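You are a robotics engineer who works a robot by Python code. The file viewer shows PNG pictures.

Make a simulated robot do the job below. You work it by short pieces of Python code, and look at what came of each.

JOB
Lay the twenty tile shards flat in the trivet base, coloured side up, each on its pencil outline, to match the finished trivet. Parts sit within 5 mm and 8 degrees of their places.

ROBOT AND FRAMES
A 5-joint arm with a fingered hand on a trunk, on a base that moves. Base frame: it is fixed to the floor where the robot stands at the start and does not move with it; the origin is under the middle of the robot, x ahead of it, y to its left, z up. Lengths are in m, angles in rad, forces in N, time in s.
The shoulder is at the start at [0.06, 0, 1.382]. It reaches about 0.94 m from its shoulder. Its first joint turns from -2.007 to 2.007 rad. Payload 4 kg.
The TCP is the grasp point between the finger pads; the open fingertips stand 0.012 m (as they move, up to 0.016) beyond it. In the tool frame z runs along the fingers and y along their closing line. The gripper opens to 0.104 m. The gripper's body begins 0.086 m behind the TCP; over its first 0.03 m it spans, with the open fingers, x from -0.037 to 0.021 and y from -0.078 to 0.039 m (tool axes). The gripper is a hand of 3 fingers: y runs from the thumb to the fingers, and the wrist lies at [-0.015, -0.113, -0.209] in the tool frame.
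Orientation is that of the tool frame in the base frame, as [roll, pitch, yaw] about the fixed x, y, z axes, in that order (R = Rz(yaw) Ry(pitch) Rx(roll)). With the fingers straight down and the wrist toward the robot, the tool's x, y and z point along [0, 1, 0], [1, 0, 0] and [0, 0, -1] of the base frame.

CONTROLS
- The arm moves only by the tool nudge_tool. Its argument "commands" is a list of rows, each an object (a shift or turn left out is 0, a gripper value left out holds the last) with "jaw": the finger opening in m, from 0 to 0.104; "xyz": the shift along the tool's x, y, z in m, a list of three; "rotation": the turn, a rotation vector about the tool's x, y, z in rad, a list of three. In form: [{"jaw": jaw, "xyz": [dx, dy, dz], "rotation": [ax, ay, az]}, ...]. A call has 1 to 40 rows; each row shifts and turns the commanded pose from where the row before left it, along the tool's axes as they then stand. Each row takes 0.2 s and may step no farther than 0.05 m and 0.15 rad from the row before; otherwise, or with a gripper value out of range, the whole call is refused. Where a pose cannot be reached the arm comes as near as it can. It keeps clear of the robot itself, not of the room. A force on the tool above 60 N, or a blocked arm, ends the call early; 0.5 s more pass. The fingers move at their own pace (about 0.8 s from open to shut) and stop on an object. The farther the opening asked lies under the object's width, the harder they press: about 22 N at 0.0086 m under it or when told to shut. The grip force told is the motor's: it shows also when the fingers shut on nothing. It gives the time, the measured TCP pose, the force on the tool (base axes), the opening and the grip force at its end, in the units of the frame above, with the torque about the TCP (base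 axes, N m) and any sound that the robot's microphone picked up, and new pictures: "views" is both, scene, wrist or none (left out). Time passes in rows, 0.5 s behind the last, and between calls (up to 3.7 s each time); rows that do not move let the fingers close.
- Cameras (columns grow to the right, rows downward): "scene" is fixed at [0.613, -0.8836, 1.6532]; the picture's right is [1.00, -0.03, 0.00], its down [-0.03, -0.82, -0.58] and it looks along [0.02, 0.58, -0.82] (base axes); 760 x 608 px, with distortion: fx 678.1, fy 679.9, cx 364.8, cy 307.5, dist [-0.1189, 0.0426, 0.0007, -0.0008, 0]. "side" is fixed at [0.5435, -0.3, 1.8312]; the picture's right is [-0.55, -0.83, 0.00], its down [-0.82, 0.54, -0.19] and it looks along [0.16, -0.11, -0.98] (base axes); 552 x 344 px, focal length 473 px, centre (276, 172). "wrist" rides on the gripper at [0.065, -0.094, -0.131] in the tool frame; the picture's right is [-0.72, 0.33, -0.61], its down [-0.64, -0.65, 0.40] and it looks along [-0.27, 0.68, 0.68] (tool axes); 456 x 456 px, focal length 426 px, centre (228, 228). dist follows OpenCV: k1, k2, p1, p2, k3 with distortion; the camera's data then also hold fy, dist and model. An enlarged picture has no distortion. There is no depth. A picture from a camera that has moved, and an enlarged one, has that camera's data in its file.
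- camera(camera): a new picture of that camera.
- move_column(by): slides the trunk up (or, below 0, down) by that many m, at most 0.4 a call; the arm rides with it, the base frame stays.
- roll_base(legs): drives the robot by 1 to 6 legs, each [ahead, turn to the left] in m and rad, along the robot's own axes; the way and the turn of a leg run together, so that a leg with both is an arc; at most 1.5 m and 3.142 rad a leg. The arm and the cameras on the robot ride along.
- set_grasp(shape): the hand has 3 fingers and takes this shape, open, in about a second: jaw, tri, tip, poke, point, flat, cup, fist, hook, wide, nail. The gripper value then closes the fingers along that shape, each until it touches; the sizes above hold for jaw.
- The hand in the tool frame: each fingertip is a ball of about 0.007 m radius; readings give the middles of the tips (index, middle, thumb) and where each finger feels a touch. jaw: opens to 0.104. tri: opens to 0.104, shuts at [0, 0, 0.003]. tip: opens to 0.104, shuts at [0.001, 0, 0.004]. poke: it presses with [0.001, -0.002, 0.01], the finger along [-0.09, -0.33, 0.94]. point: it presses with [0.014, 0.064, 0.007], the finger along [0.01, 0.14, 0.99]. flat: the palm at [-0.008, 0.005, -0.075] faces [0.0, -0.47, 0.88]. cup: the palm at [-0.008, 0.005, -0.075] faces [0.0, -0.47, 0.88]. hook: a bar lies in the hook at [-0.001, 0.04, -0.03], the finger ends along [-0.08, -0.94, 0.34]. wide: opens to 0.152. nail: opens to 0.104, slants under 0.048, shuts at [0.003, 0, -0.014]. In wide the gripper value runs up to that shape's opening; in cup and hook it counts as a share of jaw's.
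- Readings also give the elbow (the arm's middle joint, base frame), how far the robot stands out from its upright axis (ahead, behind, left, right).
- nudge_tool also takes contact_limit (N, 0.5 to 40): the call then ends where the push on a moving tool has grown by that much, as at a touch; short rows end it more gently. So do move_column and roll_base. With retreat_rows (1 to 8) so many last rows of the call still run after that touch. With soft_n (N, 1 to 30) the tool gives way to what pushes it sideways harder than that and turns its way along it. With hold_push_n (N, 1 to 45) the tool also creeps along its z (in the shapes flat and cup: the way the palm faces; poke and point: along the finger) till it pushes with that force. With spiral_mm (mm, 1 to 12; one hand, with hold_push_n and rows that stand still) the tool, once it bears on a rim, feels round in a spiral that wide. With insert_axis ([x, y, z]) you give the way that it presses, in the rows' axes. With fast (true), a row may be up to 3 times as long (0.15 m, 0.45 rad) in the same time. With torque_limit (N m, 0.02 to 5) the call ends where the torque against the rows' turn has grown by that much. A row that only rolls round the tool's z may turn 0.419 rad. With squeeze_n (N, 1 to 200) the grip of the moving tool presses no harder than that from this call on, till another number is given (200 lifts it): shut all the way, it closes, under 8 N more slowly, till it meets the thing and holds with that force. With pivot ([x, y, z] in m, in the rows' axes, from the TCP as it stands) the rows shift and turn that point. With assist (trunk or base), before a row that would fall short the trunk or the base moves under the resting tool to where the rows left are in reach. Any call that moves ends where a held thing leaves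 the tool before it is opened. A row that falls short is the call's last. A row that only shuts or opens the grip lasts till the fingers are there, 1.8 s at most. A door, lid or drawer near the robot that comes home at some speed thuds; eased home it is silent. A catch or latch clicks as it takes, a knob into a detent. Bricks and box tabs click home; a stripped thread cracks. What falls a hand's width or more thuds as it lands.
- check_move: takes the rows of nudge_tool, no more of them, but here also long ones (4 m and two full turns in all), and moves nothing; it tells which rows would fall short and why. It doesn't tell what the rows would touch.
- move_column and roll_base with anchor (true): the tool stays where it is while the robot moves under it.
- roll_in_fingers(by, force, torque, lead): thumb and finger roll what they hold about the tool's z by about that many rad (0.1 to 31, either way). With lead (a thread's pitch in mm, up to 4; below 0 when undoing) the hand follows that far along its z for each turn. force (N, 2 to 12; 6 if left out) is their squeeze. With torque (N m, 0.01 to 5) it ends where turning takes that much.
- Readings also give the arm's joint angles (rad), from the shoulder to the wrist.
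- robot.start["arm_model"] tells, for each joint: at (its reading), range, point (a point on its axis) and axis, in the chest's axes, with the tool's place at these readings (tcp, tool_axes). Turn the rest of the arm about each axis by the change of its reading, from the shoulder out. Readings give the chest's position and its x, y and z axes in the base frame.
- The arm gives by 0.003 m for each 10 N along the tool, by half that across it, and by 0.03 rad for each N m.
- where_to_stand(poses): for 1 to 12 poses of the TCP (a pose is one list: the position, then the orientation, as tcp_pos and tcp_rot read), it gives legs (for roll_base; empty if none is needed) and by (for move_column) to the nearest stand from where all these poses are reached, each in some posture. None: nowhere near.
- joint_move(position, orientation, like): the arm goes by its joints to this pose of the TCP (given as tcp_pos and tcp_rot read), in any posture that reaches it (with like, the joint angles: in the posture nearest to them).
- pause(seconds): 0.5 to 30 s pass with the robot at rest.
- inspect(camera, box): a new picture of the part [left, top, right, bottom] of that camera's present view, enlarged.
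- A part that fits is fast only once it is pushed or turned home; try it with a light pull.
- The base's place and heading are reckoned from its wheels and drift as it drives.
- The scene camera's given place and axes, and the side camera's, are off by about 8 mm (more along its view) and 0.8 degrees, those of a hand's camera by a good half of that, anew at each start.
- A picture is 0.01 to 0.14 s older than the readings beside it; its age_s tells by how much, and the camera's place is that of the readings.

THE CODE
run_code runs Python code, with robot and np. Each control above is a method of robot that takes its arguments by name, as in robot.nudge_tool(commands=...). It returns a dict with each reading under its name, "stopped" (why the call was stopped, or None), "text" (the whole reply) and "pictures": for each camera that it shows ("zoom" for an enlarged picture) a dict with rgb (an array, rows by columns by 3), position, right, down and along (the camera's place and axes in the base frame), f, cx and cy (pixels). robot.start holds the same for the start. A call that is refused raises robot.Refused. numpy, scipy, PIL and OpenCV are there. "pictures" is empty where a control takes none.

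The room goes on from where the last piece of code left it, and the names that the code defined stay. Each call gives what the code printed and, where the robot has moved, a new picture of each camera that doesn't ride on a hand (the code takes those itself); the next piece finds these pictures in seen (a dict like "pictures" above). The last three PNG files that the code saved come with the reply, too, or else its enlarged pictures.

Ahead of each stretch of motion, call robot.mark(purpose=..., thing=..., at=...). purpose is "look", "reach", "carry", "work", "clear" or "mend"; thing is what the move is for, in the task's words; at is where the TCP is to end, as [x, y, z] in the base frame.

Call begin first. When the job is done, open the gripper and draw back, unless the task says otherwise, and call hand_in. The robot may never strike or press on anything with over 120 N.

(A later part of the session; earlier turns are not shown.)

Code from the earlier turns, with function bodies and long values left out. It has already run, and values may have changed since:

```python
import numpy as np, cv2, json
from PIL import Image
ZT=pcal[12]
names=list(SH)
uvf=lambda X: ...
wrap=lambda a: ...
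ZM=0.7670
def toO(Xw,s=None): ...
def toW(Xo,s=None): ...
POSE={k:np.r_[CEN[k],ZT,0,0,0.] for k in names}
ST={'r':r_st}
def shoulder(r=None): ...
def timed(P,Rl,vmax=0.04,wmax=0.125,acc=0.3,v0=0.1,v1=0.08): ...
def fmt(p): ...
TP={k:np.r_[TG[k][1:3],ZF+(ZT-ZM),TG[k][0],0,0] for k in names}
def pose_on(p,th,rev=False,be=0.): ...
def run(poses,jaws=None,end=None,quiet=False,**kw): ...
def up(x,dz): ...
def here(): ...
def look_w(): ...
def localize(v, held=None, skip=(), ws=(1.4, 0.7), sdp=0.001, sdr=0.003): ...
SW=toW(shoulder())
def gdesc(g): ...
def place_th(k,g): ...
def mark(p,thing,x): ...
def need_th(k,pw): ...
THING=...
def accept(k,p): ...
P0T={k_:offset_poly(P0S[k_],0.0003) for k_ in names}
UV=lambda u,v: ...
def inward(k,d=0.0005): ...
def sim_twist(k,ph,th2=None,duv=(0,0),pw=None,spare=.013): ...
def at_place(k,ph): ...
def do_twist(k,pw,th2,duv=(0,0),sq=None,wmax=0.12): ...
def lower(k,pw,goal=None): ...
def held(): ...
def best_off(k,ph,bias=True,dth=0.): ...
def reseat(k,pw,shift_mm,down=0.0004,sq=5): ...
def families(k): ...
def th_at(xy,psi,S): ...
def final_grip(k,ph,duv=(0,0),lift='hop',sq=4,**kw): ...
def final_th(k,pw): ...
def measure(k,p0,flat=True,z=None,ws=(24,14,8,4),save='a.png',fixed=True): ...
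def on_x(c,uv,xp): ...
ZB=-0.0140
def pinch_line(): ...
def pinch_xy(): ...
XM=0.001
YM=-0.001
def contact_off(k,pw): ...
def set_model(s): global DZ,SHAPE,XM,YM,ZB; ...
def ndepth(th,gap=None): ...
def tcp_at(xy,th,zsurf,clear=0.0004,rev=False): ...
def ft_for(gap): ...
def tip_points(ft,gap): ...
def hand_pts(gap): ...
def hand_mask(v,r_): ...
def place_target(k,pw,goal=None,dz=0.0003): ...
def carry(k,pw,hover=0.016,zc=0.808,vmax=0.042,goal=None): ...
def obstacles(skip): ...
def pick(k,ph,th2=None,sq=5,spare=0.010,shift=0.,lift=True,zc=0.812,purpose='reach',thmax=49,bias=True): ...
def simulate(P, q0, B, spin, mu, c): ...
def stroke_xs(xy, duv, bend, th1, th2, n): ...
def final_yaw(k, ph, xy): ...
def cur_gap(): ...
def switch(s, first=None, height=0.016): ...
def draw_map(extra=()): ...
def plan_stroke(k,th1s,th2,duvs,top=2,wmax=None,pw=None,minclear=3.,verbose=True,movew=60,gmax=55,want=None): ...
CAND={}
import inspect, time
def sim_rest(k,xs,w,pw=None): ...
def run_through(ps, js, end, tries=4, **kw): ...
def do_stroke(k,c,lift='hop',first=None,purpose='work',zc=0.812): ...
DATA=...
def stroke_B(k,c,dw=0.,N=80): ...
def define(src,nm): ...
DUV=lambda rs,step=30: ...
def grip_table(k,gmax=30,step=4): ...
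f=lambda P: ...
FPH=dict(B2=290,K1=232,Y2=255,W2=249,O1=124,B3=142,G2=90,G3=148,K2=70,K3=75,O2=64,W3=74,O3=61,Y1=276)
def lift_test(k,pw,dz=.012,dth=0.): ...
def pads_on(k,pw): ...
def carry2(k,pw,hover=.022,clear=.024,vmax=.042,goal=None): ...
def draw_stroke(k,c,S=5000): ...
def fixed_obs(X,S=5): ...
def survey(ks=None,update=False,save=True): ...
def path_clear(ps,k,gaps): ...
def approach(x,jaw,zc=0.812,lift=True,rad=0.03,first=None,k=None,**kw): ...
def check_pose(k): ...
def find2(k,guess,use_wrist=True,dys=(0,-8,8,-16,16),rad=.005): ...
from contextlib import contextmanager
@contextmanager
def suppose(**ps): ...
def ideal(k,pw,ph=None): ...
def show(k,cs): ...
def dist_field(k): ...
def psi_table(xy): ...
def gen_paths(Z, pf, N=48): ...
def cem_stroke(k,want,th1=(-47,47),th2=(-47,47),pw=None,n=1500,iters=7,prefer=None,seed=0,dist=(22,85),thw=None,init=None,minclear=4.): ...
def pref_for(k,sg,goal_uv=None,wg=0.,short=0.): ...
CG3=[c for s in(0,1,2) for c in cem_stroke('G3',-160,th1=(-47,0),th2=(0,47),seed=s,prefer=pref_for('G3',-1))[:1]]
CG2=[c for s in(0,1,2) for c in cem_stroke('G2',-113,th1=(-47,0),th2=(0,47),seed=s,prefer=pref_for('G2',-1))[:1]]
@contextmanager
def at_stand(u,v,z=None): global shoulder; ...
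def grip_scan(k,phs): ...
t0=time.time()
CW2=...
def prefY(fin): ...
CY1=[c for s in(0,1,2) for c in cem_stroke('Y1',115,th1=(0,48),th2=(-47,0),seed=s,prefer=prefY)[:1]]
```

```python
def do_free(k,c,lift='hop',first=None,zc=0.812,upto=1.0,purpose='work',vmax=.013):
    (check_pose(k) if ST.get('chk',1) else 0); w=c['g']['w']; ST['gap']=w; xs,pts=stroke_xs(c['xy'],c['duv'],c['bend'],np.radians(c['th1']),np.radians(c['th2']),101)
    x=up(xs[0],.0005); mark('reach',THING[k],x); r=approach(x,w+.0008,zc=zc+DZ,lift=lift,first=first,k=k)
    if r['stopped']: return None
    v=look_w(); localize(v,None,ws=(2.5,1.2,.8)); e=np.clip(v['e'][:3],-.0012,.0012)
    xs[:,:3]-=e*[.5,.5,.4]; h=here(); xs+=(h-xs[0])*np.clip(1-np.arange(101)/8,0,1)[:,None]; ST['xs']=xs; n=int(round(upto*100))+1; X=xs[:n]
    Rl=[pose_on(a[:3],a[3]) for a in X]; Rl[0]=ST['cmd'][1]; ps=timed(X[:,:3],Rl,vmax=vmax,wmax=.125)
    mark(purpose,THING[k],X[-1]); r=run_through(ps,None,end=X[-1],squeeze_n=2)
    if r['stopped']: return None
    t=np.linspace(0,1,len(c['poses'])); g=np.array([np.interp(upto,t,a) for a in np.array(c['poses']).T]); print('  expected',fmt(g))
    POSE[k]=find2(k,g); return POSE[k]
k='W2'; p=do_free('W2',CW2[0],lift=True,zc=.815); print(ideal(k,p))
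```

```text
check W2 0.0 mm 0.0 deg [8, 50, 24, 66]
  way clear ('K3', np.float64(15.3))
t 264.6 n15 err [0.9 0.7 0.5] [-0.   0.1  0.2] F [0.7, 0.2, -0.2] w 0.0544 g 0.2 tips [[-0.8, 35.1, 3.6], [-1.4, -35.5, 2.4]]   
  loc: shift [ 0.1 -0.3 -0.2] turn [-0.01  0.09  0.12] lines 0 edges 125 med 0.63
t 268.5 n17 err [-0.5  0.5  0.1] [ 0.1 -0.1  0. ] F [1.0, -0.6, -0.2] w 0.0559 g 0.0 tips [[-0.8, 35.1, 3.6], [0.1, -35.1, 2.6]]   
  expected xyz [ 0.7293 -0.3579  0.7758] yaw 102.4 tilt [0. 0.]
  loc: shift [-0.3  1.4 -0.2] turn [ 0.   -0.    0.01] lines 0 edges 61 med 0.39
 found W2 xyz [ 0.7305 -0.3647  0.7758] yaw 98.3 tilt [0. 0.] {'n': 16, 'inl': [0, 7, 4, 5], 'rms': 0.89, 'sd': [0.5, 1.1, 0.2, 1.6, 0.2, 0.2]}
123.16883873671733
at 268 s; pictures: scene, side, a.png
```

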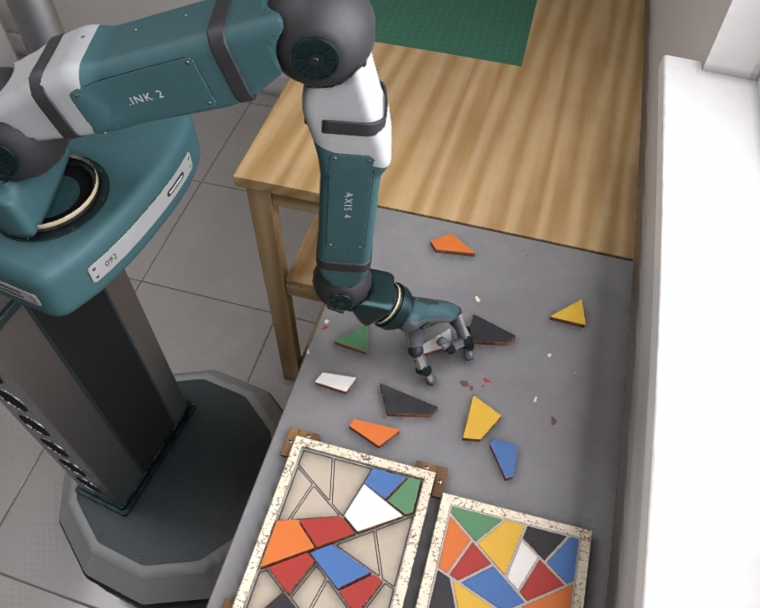

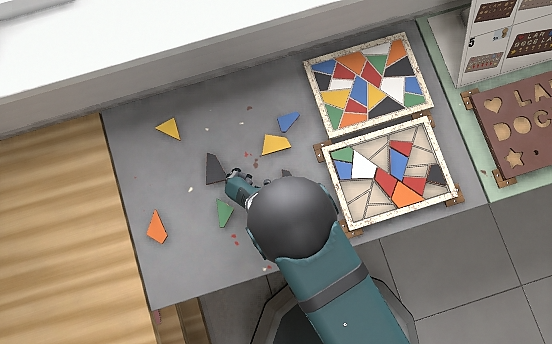

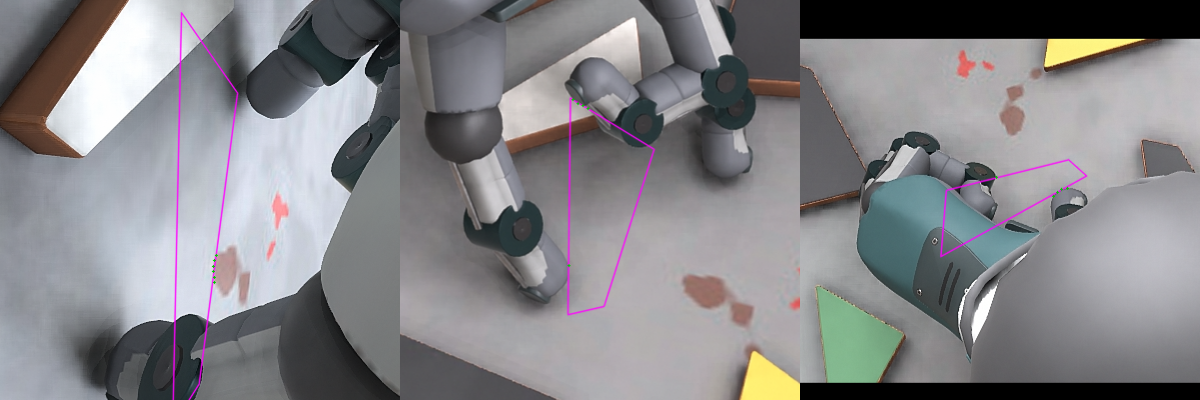

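```python
POSE['W2']=find2('W2',np.r_[UV(.272,.185),ZT,np.radians(40),0,0],rad=.008); print(uvf(POSE['W2'][None,:2]),ideal('W2',POSE['W2']))
S_=survey(['G2','K2','K3','G3'],save=False)
```

```text
loc: shift [-0.3  1.4 -0.2] turn [-0.   -0.01  0.01] lines 0 edges 60 med 0.37
 found W2 xyz [ 0.7217 -0.3258  0.7758] yaw 46.4 tilt [-0.2 -0.2] {'n': 167, 'inl': [8, 51, 29, 78], 'rms': 0.78, 'sd': [0.2, 0.1, 0.1, 0.2, 0.2, 0.1]}
[[0.25957957 0.18664516]] 127.82527924026894
G2 d [-0.4 -0. ] 0.0 [2, 17, 16, 23] [0, 58] 0.34
K2 d [ 0.1 -0.1] -0.1 [28, 49, 16, 63] [89, 71] 0.52
K3 d [-0. -0.] -0.1 [24, 37, 13, 54] [115, 14] 0.54
G3 d [0.1 0.1] 0.1 [27, 21, 28] [77, 0] 0.49
at 268 s; pictures: a.png
```

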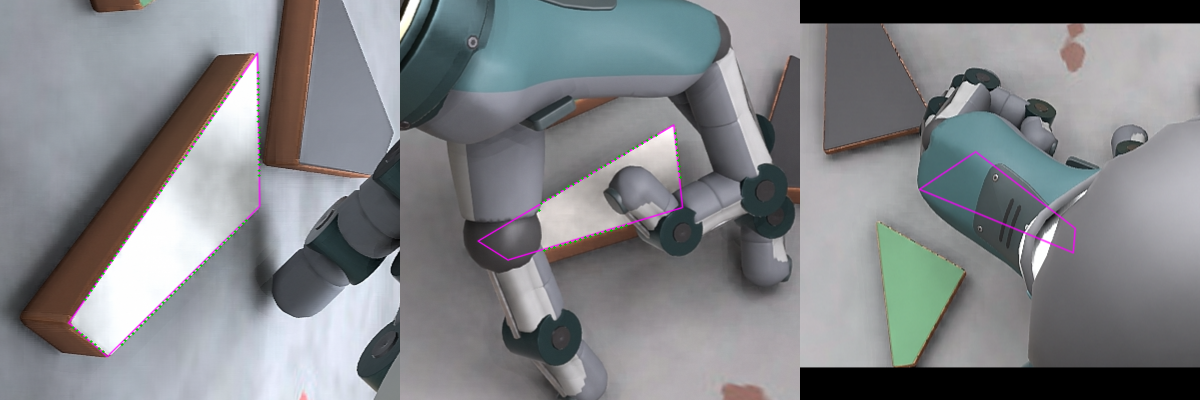

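```python
D2=DATA+[('B3',CAND['B3'][1],[(79,np.array([.7002,-.1599,np.radians(-88.3)]))]),('Y2',CAND['Y2'][0],[(79,np.array([.7763,-.4545,np.radians(74.4)]))]),('K1',CAND['K1'][1],[(79,np.array([.8802,-.4144,np.radians(130.3)]))]),('W2',CW2[0],[(79,np.array([.7217,-.3258,np.radians(46.4)]))])]
cv_=lambda k:np.sqrt((P0T[k]**2).sum(1).mean())*1e3
print({j:round(cv_(j)) for j in names})
PB=[]
for k_,c_,obs in D2:
    pw,xs_,mid,dirs=stroke_B(k_,c_); PB.append((k_,pw,mid,dirs,c_,obs,abs(xs_[-1,3]-xs_[0,3])))
rows=[]
for mu in(.05,.15,.3,.6,1.):
  for sp in(5,12):
    for cs in(.7,.9,1.1,1.3,1.6):
        errs=[]
        for k_,pw,mid,dirs,c_,obs,dth in PB:
            hl=(c_['g']['w']+.0155)/2; B=(np.stack([mid+hl*dirs,mid-hl*dirs],1)*1e3)[:,None]
            o,m=simulate(P0T[k_]*1e3,np.array([[0,0,pw[3]]]),B,np.full((80,1),sp*dth/80),mu,cs*cv_(k_)); i,ob=obs[-1]
            errs.append((np.linalg.norm(o[i,0,:2]-(ob[:2]-pw[:2])*1e3),np.degrees(wrap(o[i,0,2]-ob[2]))*np.sign(c_['th1']-c_['th2'])))
        e=np.array(errs); rows.append((np.sqrt((e**2).mean()),mu,sp,cs,np.round(e[:,0],0),np.round(e[:,1],0)))
for r_ in sorted(rows,key=lambda t:t[0])[:12]: print('%.1f'%r_[0],*r_[1:])
```

```text
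{'G1': 26, 'Y1': 34, 'R1': 28, 'K1': 28, 'W1': 37, 'B1': 27, 'B2': 29, 'Y2': 36, 'O1': 36, 'K2': 40, 'W2': 36, 'K3': 43, 'O2': 33, 'O3': 35, 'B3': 35, 'G2': 33, 'G3': 33, 'W3': 28, 'R2': 32, 'R3': 29}
3.1 0.15 5 0.9 [5. 2. 2. 2. 1. 2.] [ 1.  1.  8.  2.  1. -3.]
4.1 0.15 12 0.9 [5. 2. 2. 2. 1. 6.] [ 1. -0.  6.  2.  0. -9.]
6.5 0.3 12 0.9 [ 5.  1.  2.  2.  1. 10.] [ 3.  2.  9.  3.  2. 16.]
8.1 0.3 12 1.1 [ 6.  3.  2.  6.  1. 10.] [-10.  -3.   8. -10.  -2. -18.]
8.2 0.6 12 1.1 [9. 1. 2. 6. 1. 9.] [-11.   1.  12. -11.   1. -15.]
8.5 0.3 5 1.1 [ 7.  2.  2.  6.  1. 10.] [-10.  -1.  11. -11.   0. -18.]
8.8 0.3 5 0.9 [ 5.  1.  2.  2.  2. 12.] [ 5.  5. 11.  4.  4. 23.]
8.9 0.15 5 1.1 [ 4.  3.  3.  6.  1. 13.] [-10.  -5.   0. -12.  -3. -21.]
9.2 0.15 12 1.1 [ 3.  4.  3.  6.  2. 13.] [-12.  -6.  -0. -12.  -3. -21.]
10.4 0.6 5 1.1 [12.  4.  2.  7.  2.  9.] [-11.  16.  17. -12.   5. -14.]
10.7 1.0 12 1.1 [12.  3.  2.  9.  2.  5.] [-11.  15.  19. -16.   4. -12.]
10.9 0.05 5 0.9 [19.  2.  2.  2.  1. 11.] [-25.  -1.   3.   1.  -1. -17.]
at 268 s; pictures: none, as the robot has not moved
```

```python
PS=((.15,.9,(0,0)),(.07,1.05,(1.4,-1.4)),(.1,.76,(-1.4,1.4)),(.35,1.02,(-1.4,-1.4)),(.3,.78,(1.4,1.4)))
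src=inspect.getsource(cem_stroke).replace("    rng=np.random","    PSETS=[(a,b*cv_(k),c) for a,b,c in PS]; rng=np.random"); define(src,'cem_stroke')
src=inspect.getsource(plan_stroke).replace("((.1,26,(0,0)),(.05,30,(1,-1)),(.08,19,(-1,1)),(.35,30,(-1,-1)),(.3,19,(1,1)))","[(a,b*cv_(k),c) for a,b,c in PS]"); define(src,'plan_stroke')
t0=time.time()
CW2=[c for s in(0,1,2) for c in cem_stroke('W2',80,th1=(0,48),th2=(-47,10),seed=s,prefer=pref_for('W2',1,short=12),dist=(22,70))[:1]]; show('W2',CW2)
CG3=[c for s in(0,1,2) for c in cem_stroke('G3',-160,th1=(-47,0),th2=(0,47),seed=s,prefer=pref_for('G3',-1,short=50),dist=(22,70))[:1]]; show('G3',CG3)
Image.fromarray(cv2.resize(np.vstack([np.hstack([draw_stroke(k_,c,3000) for c in (C_+C_+C_)[:3]]) for k_,C_ in(('W2',CW2),('G3',CG3))]),None,fx=.6,fy=.6,interpolation=cv2.INTER_AREA)).save('a.png')
print(time.time()-t0)
```

```text
W2 th 47>-47 duv [-3. 45.] bend 150 w 25 rot [68. 67. 69. 69. 68.] spread 1.8 score -6 ('index-K2', 5.9) end [0.26  0.205]
  W2 th 48>-47 duv [-3. 47.] bend 151 w 25 rot [69. 68. 69. 69. 68.] spread 1.7 score -6 ('index-K2', 5.7) end [0.26  0.206]
  W2 th 47>-46 duv [ 3. 43.] bend 39 w 25 rot [68. 66. 69. 70. 69.] spread 3.8 score -10 ('index-K2', 6.5) end [0.262 0.207]
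  W2 th 48>-46 duv [-0. 41.] bend 38 w 25 rot [68. 66. 69. 70. 70.] spread 3.8 score -10 ('index-K2', 5.3) end [0.261 0.206]
  W2 th 43>-44 duv [-4. 52.] bend 124 w 23 rot [69. 68. 69. 69. 69.] spread 1.9 score -7 ('index-K2', 5.9) end [0.26  0.208]
  W2 th 43>-40 duv [-3. 53.] bend 120 w 21 rot [68. 67. 69. 69. 69.] spread 2.1 score -7 ('index-K2', 9.8) end [0.26  0.207]
     -> [0.26  0.205] yaw 115 ideal 127
     -> [0.262 0.207] yaw 114 ideal 127
     -> [0.26  0.208] yaw 115 ideal 127
  G3 th -42>45 duv [-46.  88.] bend -56 w 35 rot [-106.  -97. -114. -101. -115.] spread 4.3 score -29 ('mPIP-W2', 3.7) end [0.257 0.123]
  G3 th -45>45 duv [-44.  85.] bend -47 w 37 rot [-104.  -96. -111. -101. -112.] spread 3.7 score -30 ('mPIP-W2', 5.0) end [0.259 0.12 ]
  G3 th -47>40 duv [30. 92.] bend -94 w 38 rot [-123. -118. -126. -118. -126.] spread 3.0 score -16 ('index-W2', 5.3) end [0.316 0.131]
  G3 th -46>43 duv [28. 91.] bend -96 w 38 rot [-123. -118. -127. -118. -126.] spread 3.1 score -17 ('mPIP-K3', 4.5) end [0.315 0.13 ]
  G3 th -47>43 duv [26. 99.] bend -89 w 39 rot [-123. -118. -126. -118. -125.] spread 3.0 score -18 ('index-W2', 3.3) end [0.312 0.135]
  G3 th -47>44 duv [24. 96.] bend -90 w 35 rot [-123. -117. -129. -117. -124.] spread 2.8 score -18 ('mPIP-K3', 4.2) end [0.315 0.132]
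     -> [0.257 0.123] yaw -106 ideal -163
     -> [0.316 0.131] yaw -124 ideal -171
     -> [0.312 0.135] yaw -123 ideal -171
127.37717604637146
at 268 s; pictures: a.png
```

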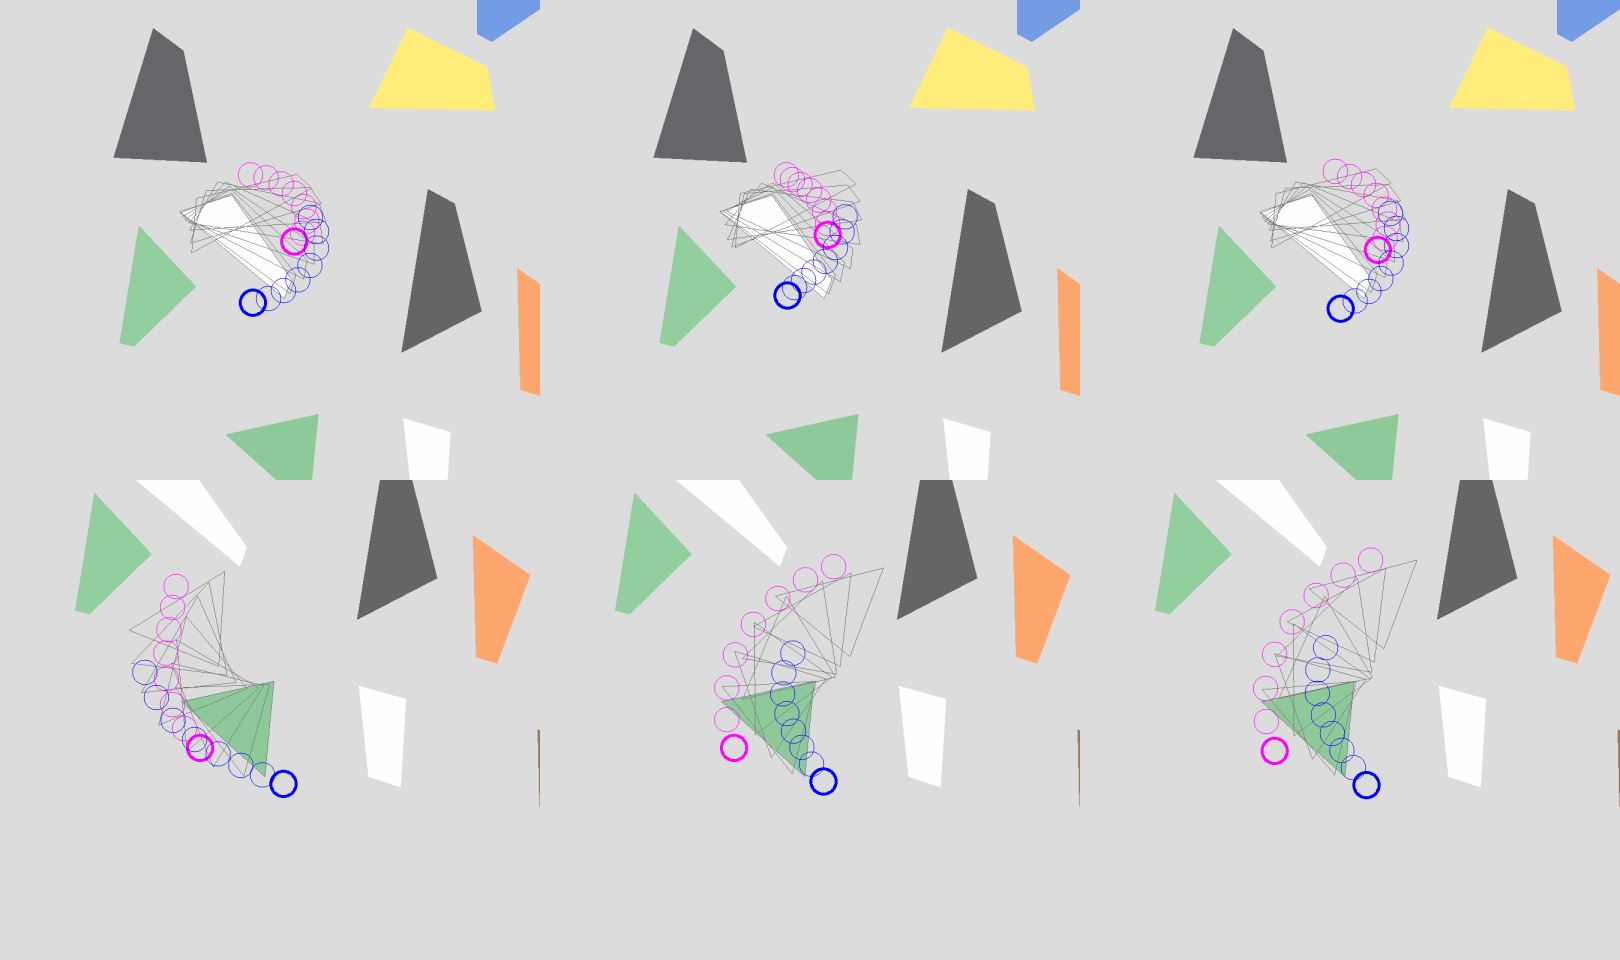

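```python
def pref2(k,sg,short=0.,ph=None,need=15.,extra=None):
    f0=pref_for(k,sg,short=short); df=dist_field(k); g=best_off(k,ph or FPH[k],False); d=np.array([np.cos(g['phi']),np.sin(g['phi'])]); F=np.array([g['mid']+s*d*(g['w']/2+.012) for s in(1,-1)])
    def f(fin):
        cs_,sn_=np.cos(fin[:,2:]),np.sin(fin[:,2:]); Q=np.stack([cs_*F[:,0]-sn_*F[:,1],sn_*F[:,0]+cs_*F[:,1]],-1)+fin[:,None,:2]
        return f0(fin)[0],-np.maximum(0,need-df(Q).min(1)*1e3)*3+(0 if extra is None else extra(fin))
    return f
t0=time.time()
CW2=[c for s in(0,1,2) for c in cem_stroke('W2',80,th1=(0,47),th2=(-47,10),seed=s,prefer=pref2('W2',1,short=12),dist=(22,60))[:1]]; show('W2',CW2)
for c in CW2: sim_twist('W2',249,None,(0,0),pw=c['poses'][-1],spare=.010)
Image.fromarray(cv2.resize(np.hstack([draw_stroke('W2',c,4500) for c in CW2]),None,fx=.6,fy=.6,interpolation=cv2.INTER_AREA)).save('a.png')
print(time.time()-t0)
```

```text
W2 th 47>-47 duv [ 4. 49.] bend 67 w 24 rot [68. 66. 69. 69. 69.] spread 3.5 score -9 ('iDIP-K2', 8.4) end [0.264 0.21 ]
  W2 th 47>-47 duv [ 4. 52.] bend 40 w 24 rot [68. 66. 69. 69. 69.] spread 3.3 score -9 ('iDIP-K2', 8.7) end [0.264 0.212]
  W2 th 43>-46 duv [ 6. 36.] bend 147 w 27 rot [66. 65. 67. 67. 67.] spread 2.9 score -10 ('index-K2', 5.9) end [0.262 0.205]
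  W2 th 43>-47 duv [ 6. 35.] bend 143 w 27 rot [68. 66. 68. 69. 68.] spread 3.3 score -10 ('index-K2', 5.5) end [0.263 0.206]
  W2 th 45>-47 duv [-8. 26.] bend 168 w 30 rot [67. 66. 68. 68. 67.] spread 2.5 score -9 ('index-K2', 4.4) end [0.26  0.199]
  W2 th 46>-46 duv [-0. 36.] bend 152 w 28 rot [66. 65. 66. 67. 66.] spread 2.3 score -9 ('index-K2', 4.9) end [0.262 0.204]
     -> [0.264 0.21 ] yaw 114 ideal 127
     -> [0.262 0.205] yaw 113 ideal 127
     -> [0.26  0.199] yaw 114 ideal 127
W2 249 g 8 com 0.2 mar 21.5 w 20.7 th -4->-13 yaw 114->126 reach True open [('index-K2', 7.5), ('iDIP-K2', 11.8)] sweep [('index-K2', 3.7), ('iDIP-K2', 9.6)]
W2 249 g 8 com 0.2 mar 21.5 w 20.7 th -3->-13 yaw 113->127 reach True open [('index-K2', 6.0), ('iDIP-K2', 11.9)] sweep [('index-K2', 2.6), ('iDIP-K2', 10.1)]
W2 249 g 8 com 0.2 mar 21.5 w 20.7 th -3->-13 yaw 114->127 reach True open [('index-K2', 3.0), ('iDIP-K2', 11.9)] sweep [('index-K2', 5.1), ('shard-G2', 7.2)]
57.900707960128784
at 268 s; pictures: a.png
```

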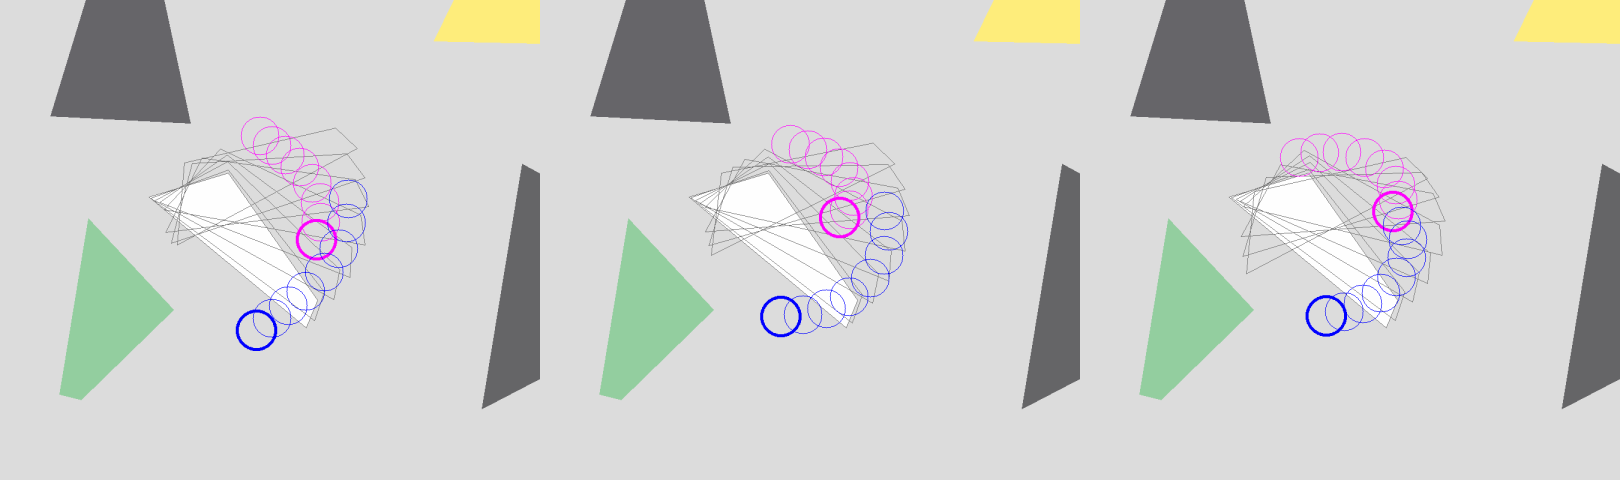

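```python
k='W2'; ST['chk']=0; p=do_free('W2',CW2[0],lift='hop'); ST['chk']=1; print(ideal(k,p))
ST['comw']=1; sim_twist('W2',249,None,(0.01,-.003),spare=.010); at_place('W2',249); ST['comw']=0
```

```text
way clear ('K3', np.float64(18.7))
t 272.8 n20 err [-0.8  1.2 -1. ] [-0.1  0.   0.2] F [-1.2, -0.4, -1.0] w 0.0222 g 0.0 tips [[0.2, 20.1, 4.3], [-0.8, -20.3, 4.6]]   
  loc: shift [-0.9  0.1 -0.7] turn [-0.15 -0.04  0.14] lines 0 edges 162 med 0.62
t 277.9 n23 err [-1.   0.6  0.1] [ 0.2  0.  -0.2] F [-0.6, 0.3, -0.2] w 0.0273 g 0.1 tips [[1.1, 19.4, 2.2], [0.0, -19.7, 2.6]]   
  expected xyz [ 0.7429 -0.3365  0.7758] yaw 114.2 tilt [0. 0.]
  loc: shift [-0.6  1.1 -0.7] turn [ 0.03  0.02 -0.01] lines 0 edges 48 med 0.34
 found W2 xyz [ 0.7399 -0.3347  0.7758] yaw 121.3 tilt [-0.  -0.1] {'n': 131, 'inl': [8, 40, 6, 74], 'rms': 0.6, 'sd': [0.2, 0.2, 0.1, 0.6, 0.2, 0.2]}
126.7825884399615
W2 249 g 8 com 0.2 mar 21.5 w 20.7 th -9->-13 yaw 121->126 reach True open [('index-K2', 3.2), ('iDIP-K2', 11.1)] sweep [('index-K2', 4.3), ('iDIP-K2', 10.0)]
   place W2 249 g 8 com 0.2 mar 21.5 w 20.7 th -13 lift [0.  7.1] reach True
at 278 s; pictures: scene, side, a.png
```

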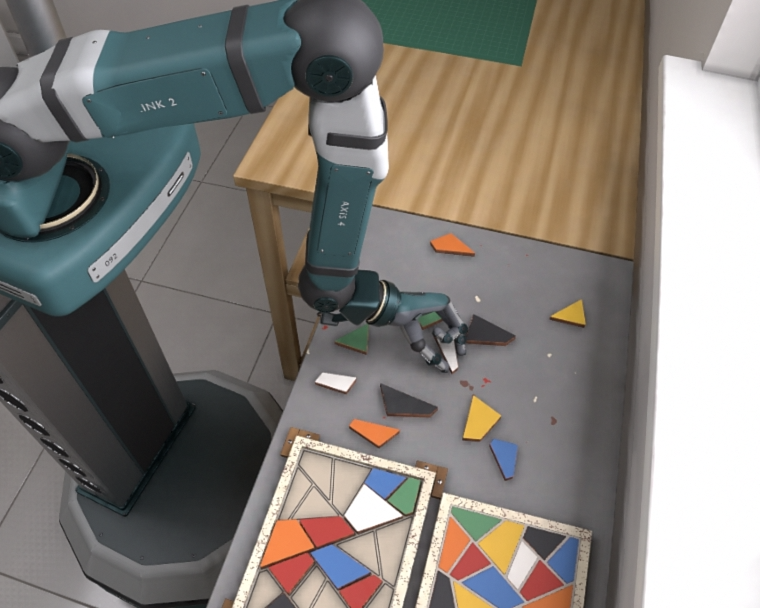

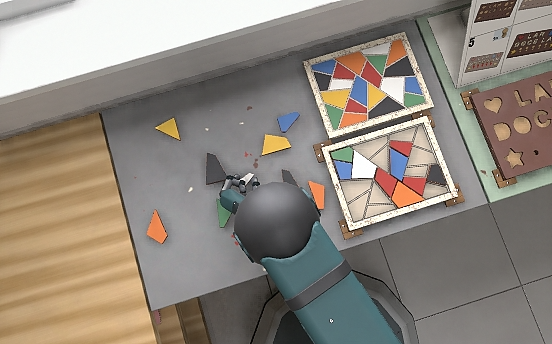

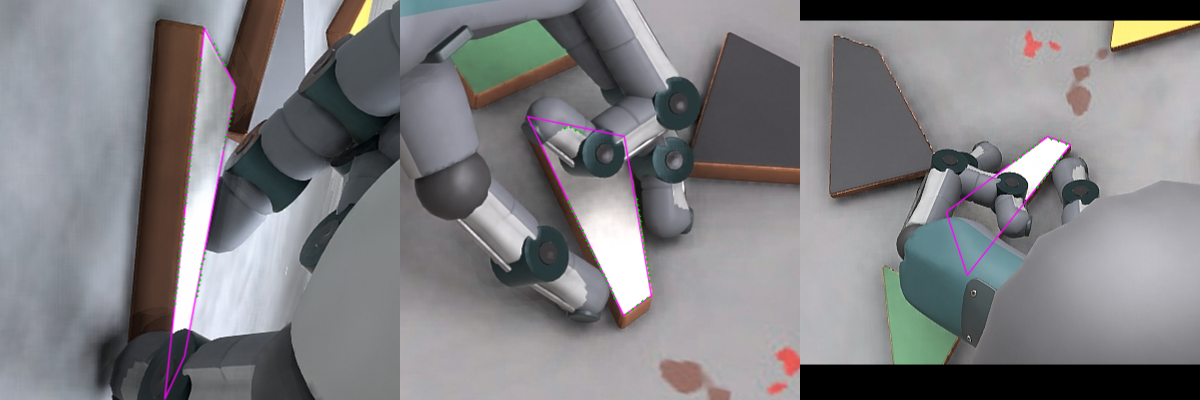

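```python
def slide_path(k,x,jaw,zup=.002):
    h=here(); xy0=pinch_xy(); R=pose_on(x[:3],x[3]); xy1=toW(x[:3]+R@[XM,YM,ZB])[:2]; t=np.linspace(0,1,60)
    X=np.array([tcp_at(xy0+(xy1-xy0)*a,h[3]+(x[3]-h[3])*a,ZM,.0004) for a in t]); X+=(h-X[0])*(1-t)[:,None]+(x-X[-1])*t[:,None]; X[:,2]+=zup*np.sin(np.pi*t)
    Rl=[pose_on(a[:3],a[3]) for a in X]; Rl[0]=ST['cmd'][1]; ps=timed(X[:,:3],Rl,vmax=.012,wmax=.135)
    keep=ST['cmd']; ST['cmd']=ps[1]; own=path_clear(ps[2:],None,[jaw]); ST['cmd']=keep; return ps,own
_approach=approach
def approach(x,jaw,zc=0.812,lift=True,rad=0.03,first=None,k=None,**kw):
    if lift=='slide':
        ps,own=slide_path(k,x,jaw); print('  slide clear',own)
        if own[1]>.8: return run(ps,[jaw]+[None]*(len(ps)-1),end=x)
        lift='hop'
    return _approach(x,jaw,zc,lift,rad,first,k,**kw)
ST['chk']=0; ST['comw']=1; p=pick(k,249,None,sq=5,lift='slide',bias=False,spare=.010); ST['comw']=0; ST['chk']=1
print(held(), contact_off(k,p), np.degrees(need_th(k,p)), np.degrees(ST['th'])); pads_on(k,p)
```

```text
W2 g 8 com 0.1 mar 21.7 w 20.6 th -8.9 -> -12.8 ('index-K2', 3.4)
  slide clear ('K2', np.float64(2.7))
t 280.6 n11 err [ 0.1  1.7 -0.6] [ 0.  -0.1  0. ] F [0.3, -0.5, 0.6] w 0.0317 g 0.1 tips [[-0.3, 22.1, 3.3], [-0.5, -23.5, 3.4]]   
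  loc: shift [-1.5  0.9 -0.4] turn [ 0.17 -0.03  0.07] lines 0 edges 147 med 0.66
t 282.2 n2 err [-0.3  1.9  0.8] [-0.1 -0.2  0. ] F [0.0, 0.4, 0.0] w 0.0174 g 2.8 tips [[0.0, 16.5, 3.9], [0.8, -15.2, 2.9]] touch [[0.9, 11.9, 3.6], None, [1.7, -9.3, 3.6]]  
  loc: shift [-1.3  1.   0.5] turn [ 0.09 -0.05  0.08] lines 0 edges 122 med 0.66
  W2 xyz [ 0.7421 -0.3333  0.7757] yaw 121.6 tilt [ 0.1 -0.1] | d [ 2.2  1.4 -0. ] 0.3 inl [10, 24, 29, 44] rms 0.83 cams [48, 53, 11] sd [0.1, 0.1, 0.2, 0.2, 0.2, 0.2]
True (-0.3835782352748179, 8.463998417150693) -12.820126545568737 -8.86843068104532
  balls in shard frame [[-7.3, -14.3, 1.0], [5.1, 14.9, 1.8]] dist to side [5.1 6. ]
  touches [[-4.8, -10.4, 1.1], [3.6, 9.1, 1.0]] [0.4 0.1]
  touch line off CoM -0.1
at 282 s; pictures: scene, side, a.png
```

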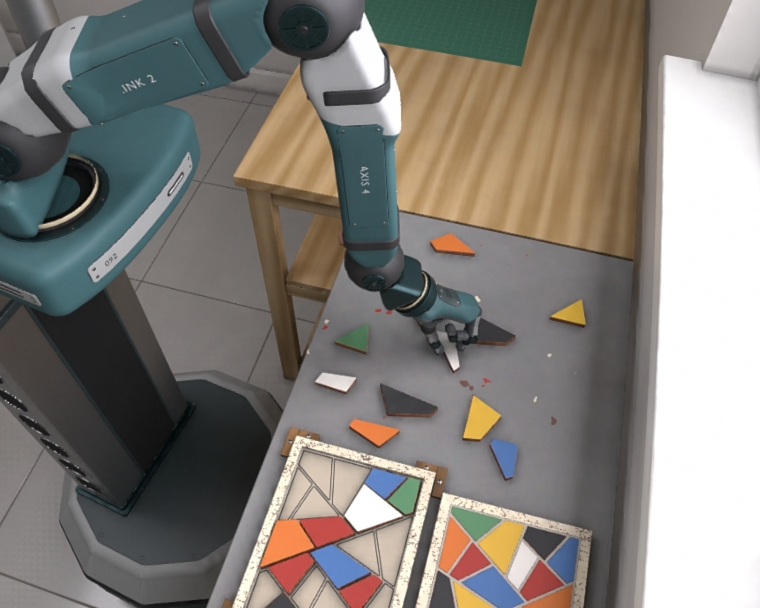

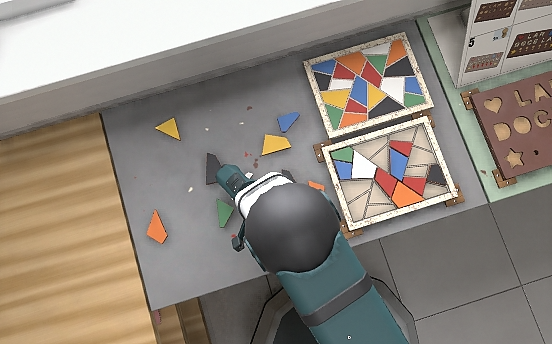

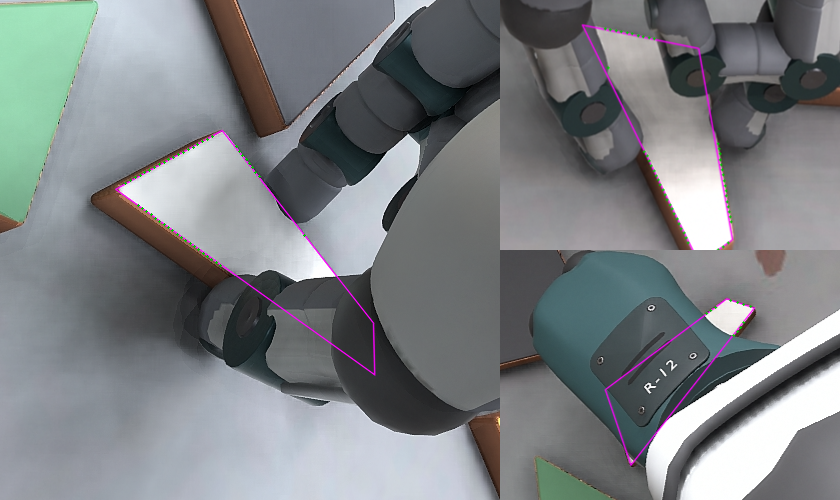

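```python
p=reseat(k,p,0.2,down=.0016,sq=5); pads_on(k,p)
if held():
    p=do_twist(k,p,need_th(k,p),(0.004,-0.002)); print(held(), contact_off(k,p), np.degrees(need_th(k,p)), np.degrees(ST['th']))
    p1=lift_test(k,p,.018); pads_on(k,p1)
```

```text
t 284.1 n4 err [-0.2  0.8  2.1] [ 0.1 -0.4  0. ] F [0.6, 1.6, 5.9] w 0.0103 g 5.1 tips [[-0.1, 17.3, 5.1], [-0.8, -16.2, 4.6]] touch [[2.3, 17.1, 10.8], None, [1.0, -12.6, 8.1]]  {'mean force': [0.4, 0.44, 5.67]}
  loc: shift [-0.4  1.3  2.4] turn [ 0.12 -0.2   0.08] lines 0 edges 121 med 0.57
  W2 xyz [ 0.7429 -0.3331  0.7757] yaw 121.8 tilt [ 0.  -0.1] | d [ 0.8  0.2 -0.1] 0.2 inl [10, 26, 29, 46] rms 0.85 cams [54, 52, 11] sd [0.1, 0.1, 0.2, 0.2, 0.2, 0.2]
  contact off -0.6 mm, wedge 9
  balls in shard frame [[-7.8, -15.1, 0.2], [3.9, 16.3, 0.7]] dist to side [6.1 7.1]
  touches [[-6.3, -15.5, -5.8], [3.8, 12.5, -3.0]] [5.7 3.4]
  touch line off CoM -0.5
t 285.4 n4 err [-0.1 -0.4  0. ] [ 0.1 -0.2 -0.1] F [0.7, 0.3, 3.6] w 0.0148 g 4.7 tips [[-0.2, 17.2, 3.8], [0.0, -13.5, 3.3]] touch [[0.6, 13.9, 6.8], None, [0.9, -10.2, 4.1]]  
  hand turned 4.8
  loc: shift [-0.9  0.8  1.1] turn [ 0.18 -0.06 -0.  ] lines 0 edges 114 med 0.87
  W2 xyz [ 0.7397 -0.336   0.7755] yaw 125.7 tilt [ 1.  -2.4] | d [ 0.1  0.2 -0.1] -1.0 inl [10, 30, 27, 47] rms 0.72 cams [47, 52, 17] sd [0.1, 0.1, 0.2, 0.3, 0.6, 0.7]
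True (-0.961633860544654, 7.632807646325898) -13.417344369638638 -12.673190985582147
t 286.9 n6 err [-0.9 -0.7  0. ] [ 0.  -0.1 -0.1] F [-0.1, -0.5, -0.2] w 0.0146 g 5.2 tips [[-1.0, 15.9, 4.1], [-0.1, -14.5, 2.9]] touch [[0.4, 12.1, 3.5], None, [0.7, -9.0, 4.2]]  
  loc: shift [-0.9  0.2 -0.2] turn [ 0.12 -0.03  0.01] lines 0 edges 109 med 0.90
  W2 xyz [ 0.7391 -0.3367  0.7926] yaw 125.6 tilt [-1.4 -5.7] | d [-0.6 -0.6 -1.2] -0.0 inl [10, 23, 28, 49] rms 0.46 cams [43, 53, 17] sd [0.1, 0.1, 0.2, 0.3, 0.7, 1.7]
  lowest over mat 13.9
  balls in shard frame [[-8.3, -13.3, -0.6], [3.3, 14.6, 3.2]] dist to side [4.7 5.3]
  touches [[-5.6, -10.3, 0.1], [2.0, 9.4, 1.3]] [ 0.8 -0.1]
  touch line off CoM -1.4
at 287 s; pictures: scene, side, a.png
```

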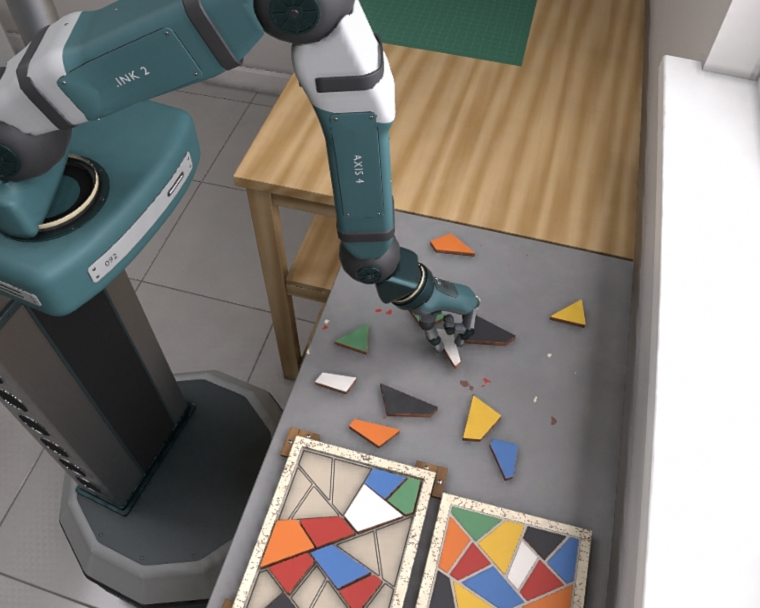

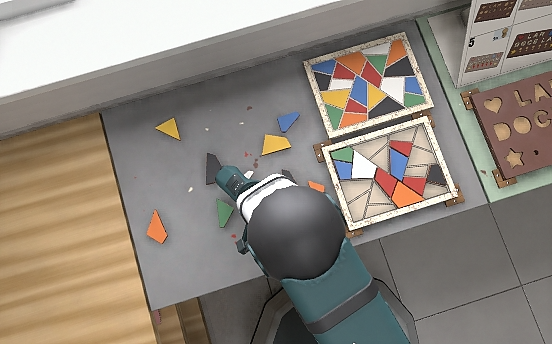

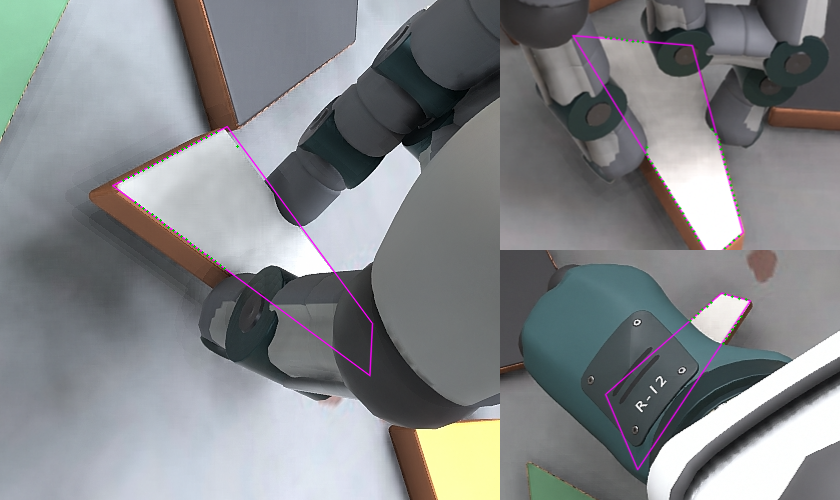

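```python
p3=carry2(k,p1,hover=.015,clear=.026,goal=inward(k,.0005))
if p3 is not None: p4=lower(k,p3,inward(k,.0005))
```

```text
swing 2.8, th -12.7 -> -13.4, z 0.7902 0.8023 0.7981
t 290.0 n13 err [-2.8 -0.   0. ] [ 0.1  0.1 -0.2] F [0.2, -1.0, 0.6] w 0.0133 g 4.4 tips [[-1.0, 15.9, 4.1], [-1.3, -14.9, 2.8]] touch [[-0.1, 11.7, 4.2], None, [0.6, -9.0, 4.6]]  
  loc: shift [-1.6  0.3 -0.3] turn [ 0.14 -0.04 -0.1 ] lines 130 edges 114 med 0.27
  W2 xyz [ 0.5173 -0.5616  0.7992] yaw 87.5 tilt [-3.4  3.9] | d [-2.  -0.3 -1.3] 1.1 inl [8, 22, 31, 51] rms 0.36 cams [41, 54, 17] sd [0.1, 0.2, 0.3, 0.3, 0.9, 2.0]
  lowest over floor 11.4
  balls in shard frame [[-8.8, -13.9, 2.6], [2.7, 14.8, 2.7]] dist to side [5.4 5.3]
  touches [[-6.4, -10.3, 2.2], [1.9, 8.6, 0.9]] [ 1.2 -0.8]
  touch line off CoM -1.5
  swing 4.7 deg, th -13.4 -> -12.3, shift [ 1.8  0.1 -7.9] tips need [-0.2  6.8] bottom over floor at release 5.9 mm
t 290.8 n3 err [-0.7 -0.7  1. ] [ 0.2 -0.1 -0. ] F [-1.3, 1.4, 4.5] w 0.0133 g 5.2 tips [[-1.0, 15.9, 4.1], [-1.3, -14.9, 2.8]] touch [[0.3, 11.4, 3.5], None, [1.1, -12.8, 7.3]]  
  loc: shift [-0.7  0.   0.5] turn [ 0.09 -0.07 -0.06] lines 149 edges 115 med 0.35
  W2 xyz [ 0.52   -0.5618  0.7918] yaw 86.6 tilt [-2.   5.5] | d [ 0.8 -0.5  0.5] 0.4 inl [8, 22, 30, 52] rms 0.38 cams [40, 54, 18] sd [0.1, 0.2, 0.3, 0.3, 1.0, 2.3]
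  held: off goal [ 0.7 -0.5  0.5] lowest 3.8
at 291 s; pictures: scene, side, a.png
```

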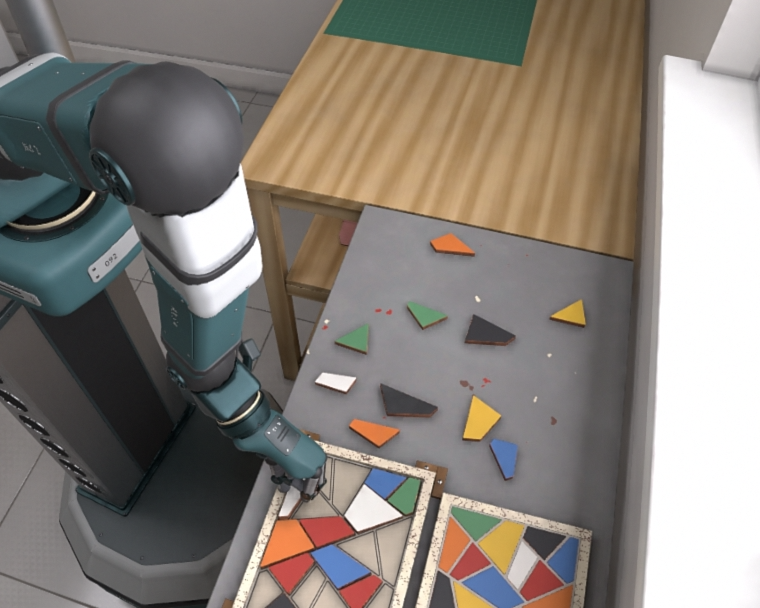

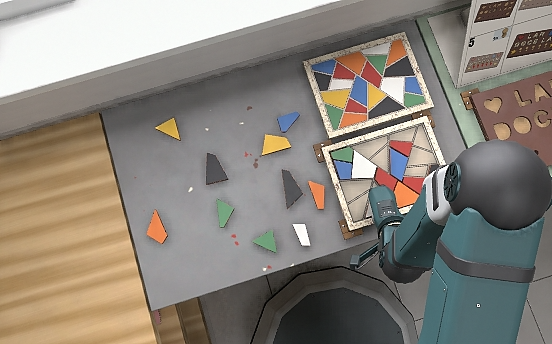

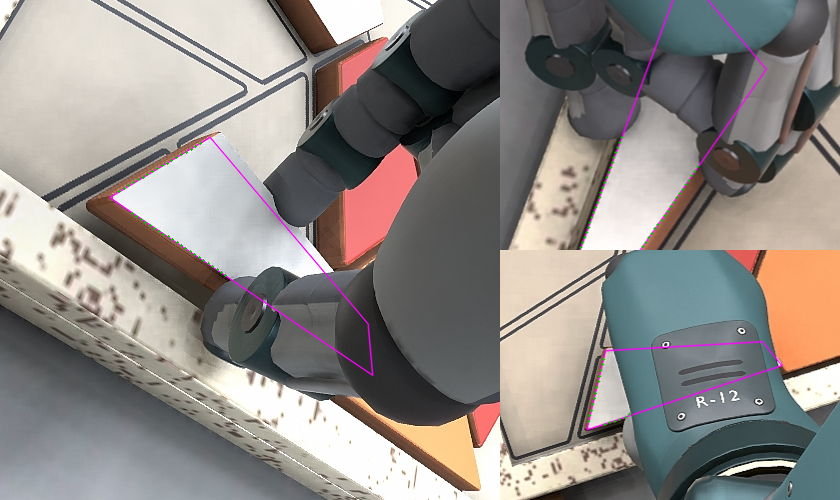

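```python
def release(k,extra=0.007,rise=0.):
    ft=np.array(ST['r']['fingertips']); gap=ft[0,1]-ft[2,1]-.0115; p_,R_=ST['cmd']
    mark('clear',THING[k],here()); r=run([(p_+[0,0,rise],R_)]*(2 if rise else 1),jaws=([None] if rise else [])+[gap+extra])
    p=measure(k,TP[k],flat=False); print('  released: off',np.round((p-TP[k])[:3]*1e3,1),'%.1f deg'%np.degrees(wrap(p[3]-TP[k][3])))
    return measure(k,np.r_[p[:2],TP[k][2],p[3],0,0],ws=(8,4)) if abs(p[2]-TP[k][2])<.0015 and np.linalg.norm(p[4:])<.07 else None
p=release(k,extra=.008,rise=.001)
if p is not None: accept(k,p)
```

```text
t 292.3 n2 err [-0.6 -0.6 -0.1] [ 0.2 -0.1 -0. ] F [0.4, -0.7, 0.3] w 0.0310 g 0.2 tips [[-0.1, 20.7, 3.3], [-0.5, -21.7, 2.4]]   
  loc: shift [-0.7  0.2 -0.5] turn [ 0.1  -0.03 -0.05] lines 129 edges 117 med 0.33
  W2 xyz [ 0.5208 -0.5633  0.7852] yaw 86.5 tilt [-1.3 -1.3] | d [ 1.9 -2.2 -0.4] 0.2 inl [8, 42, 32, 59] rms 0.96 cams [61, 66, 19] sd [0.1, 0.2, 0.2, 0.3, 0.6, 0.7]
  released: off [ 1.9 -2.2 -0.4] 0.2 deg
  loc: shift [-0.7  0.2 -0.5] turn [ 0.1  -0.02 -0.05] lines 128 edges 115 med 0.33
  W2 xyz [ 0.5207 -0.5629  0.7855] yaw 87.1 tilt [-0.1 -0. ] | d [-0.1  0.4 -0.1] 0.6 inl [8, 42, 31, 62] rms 1.05 cams [61, 66, 18] sd [0.1, 0.1, 0.2, 0.2, 0.2, 0.2]
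W2 placed, off [ 1.9 -1.9] mm 0.8 deg 10
at 292 s; pictures: scene, side, a.png
```

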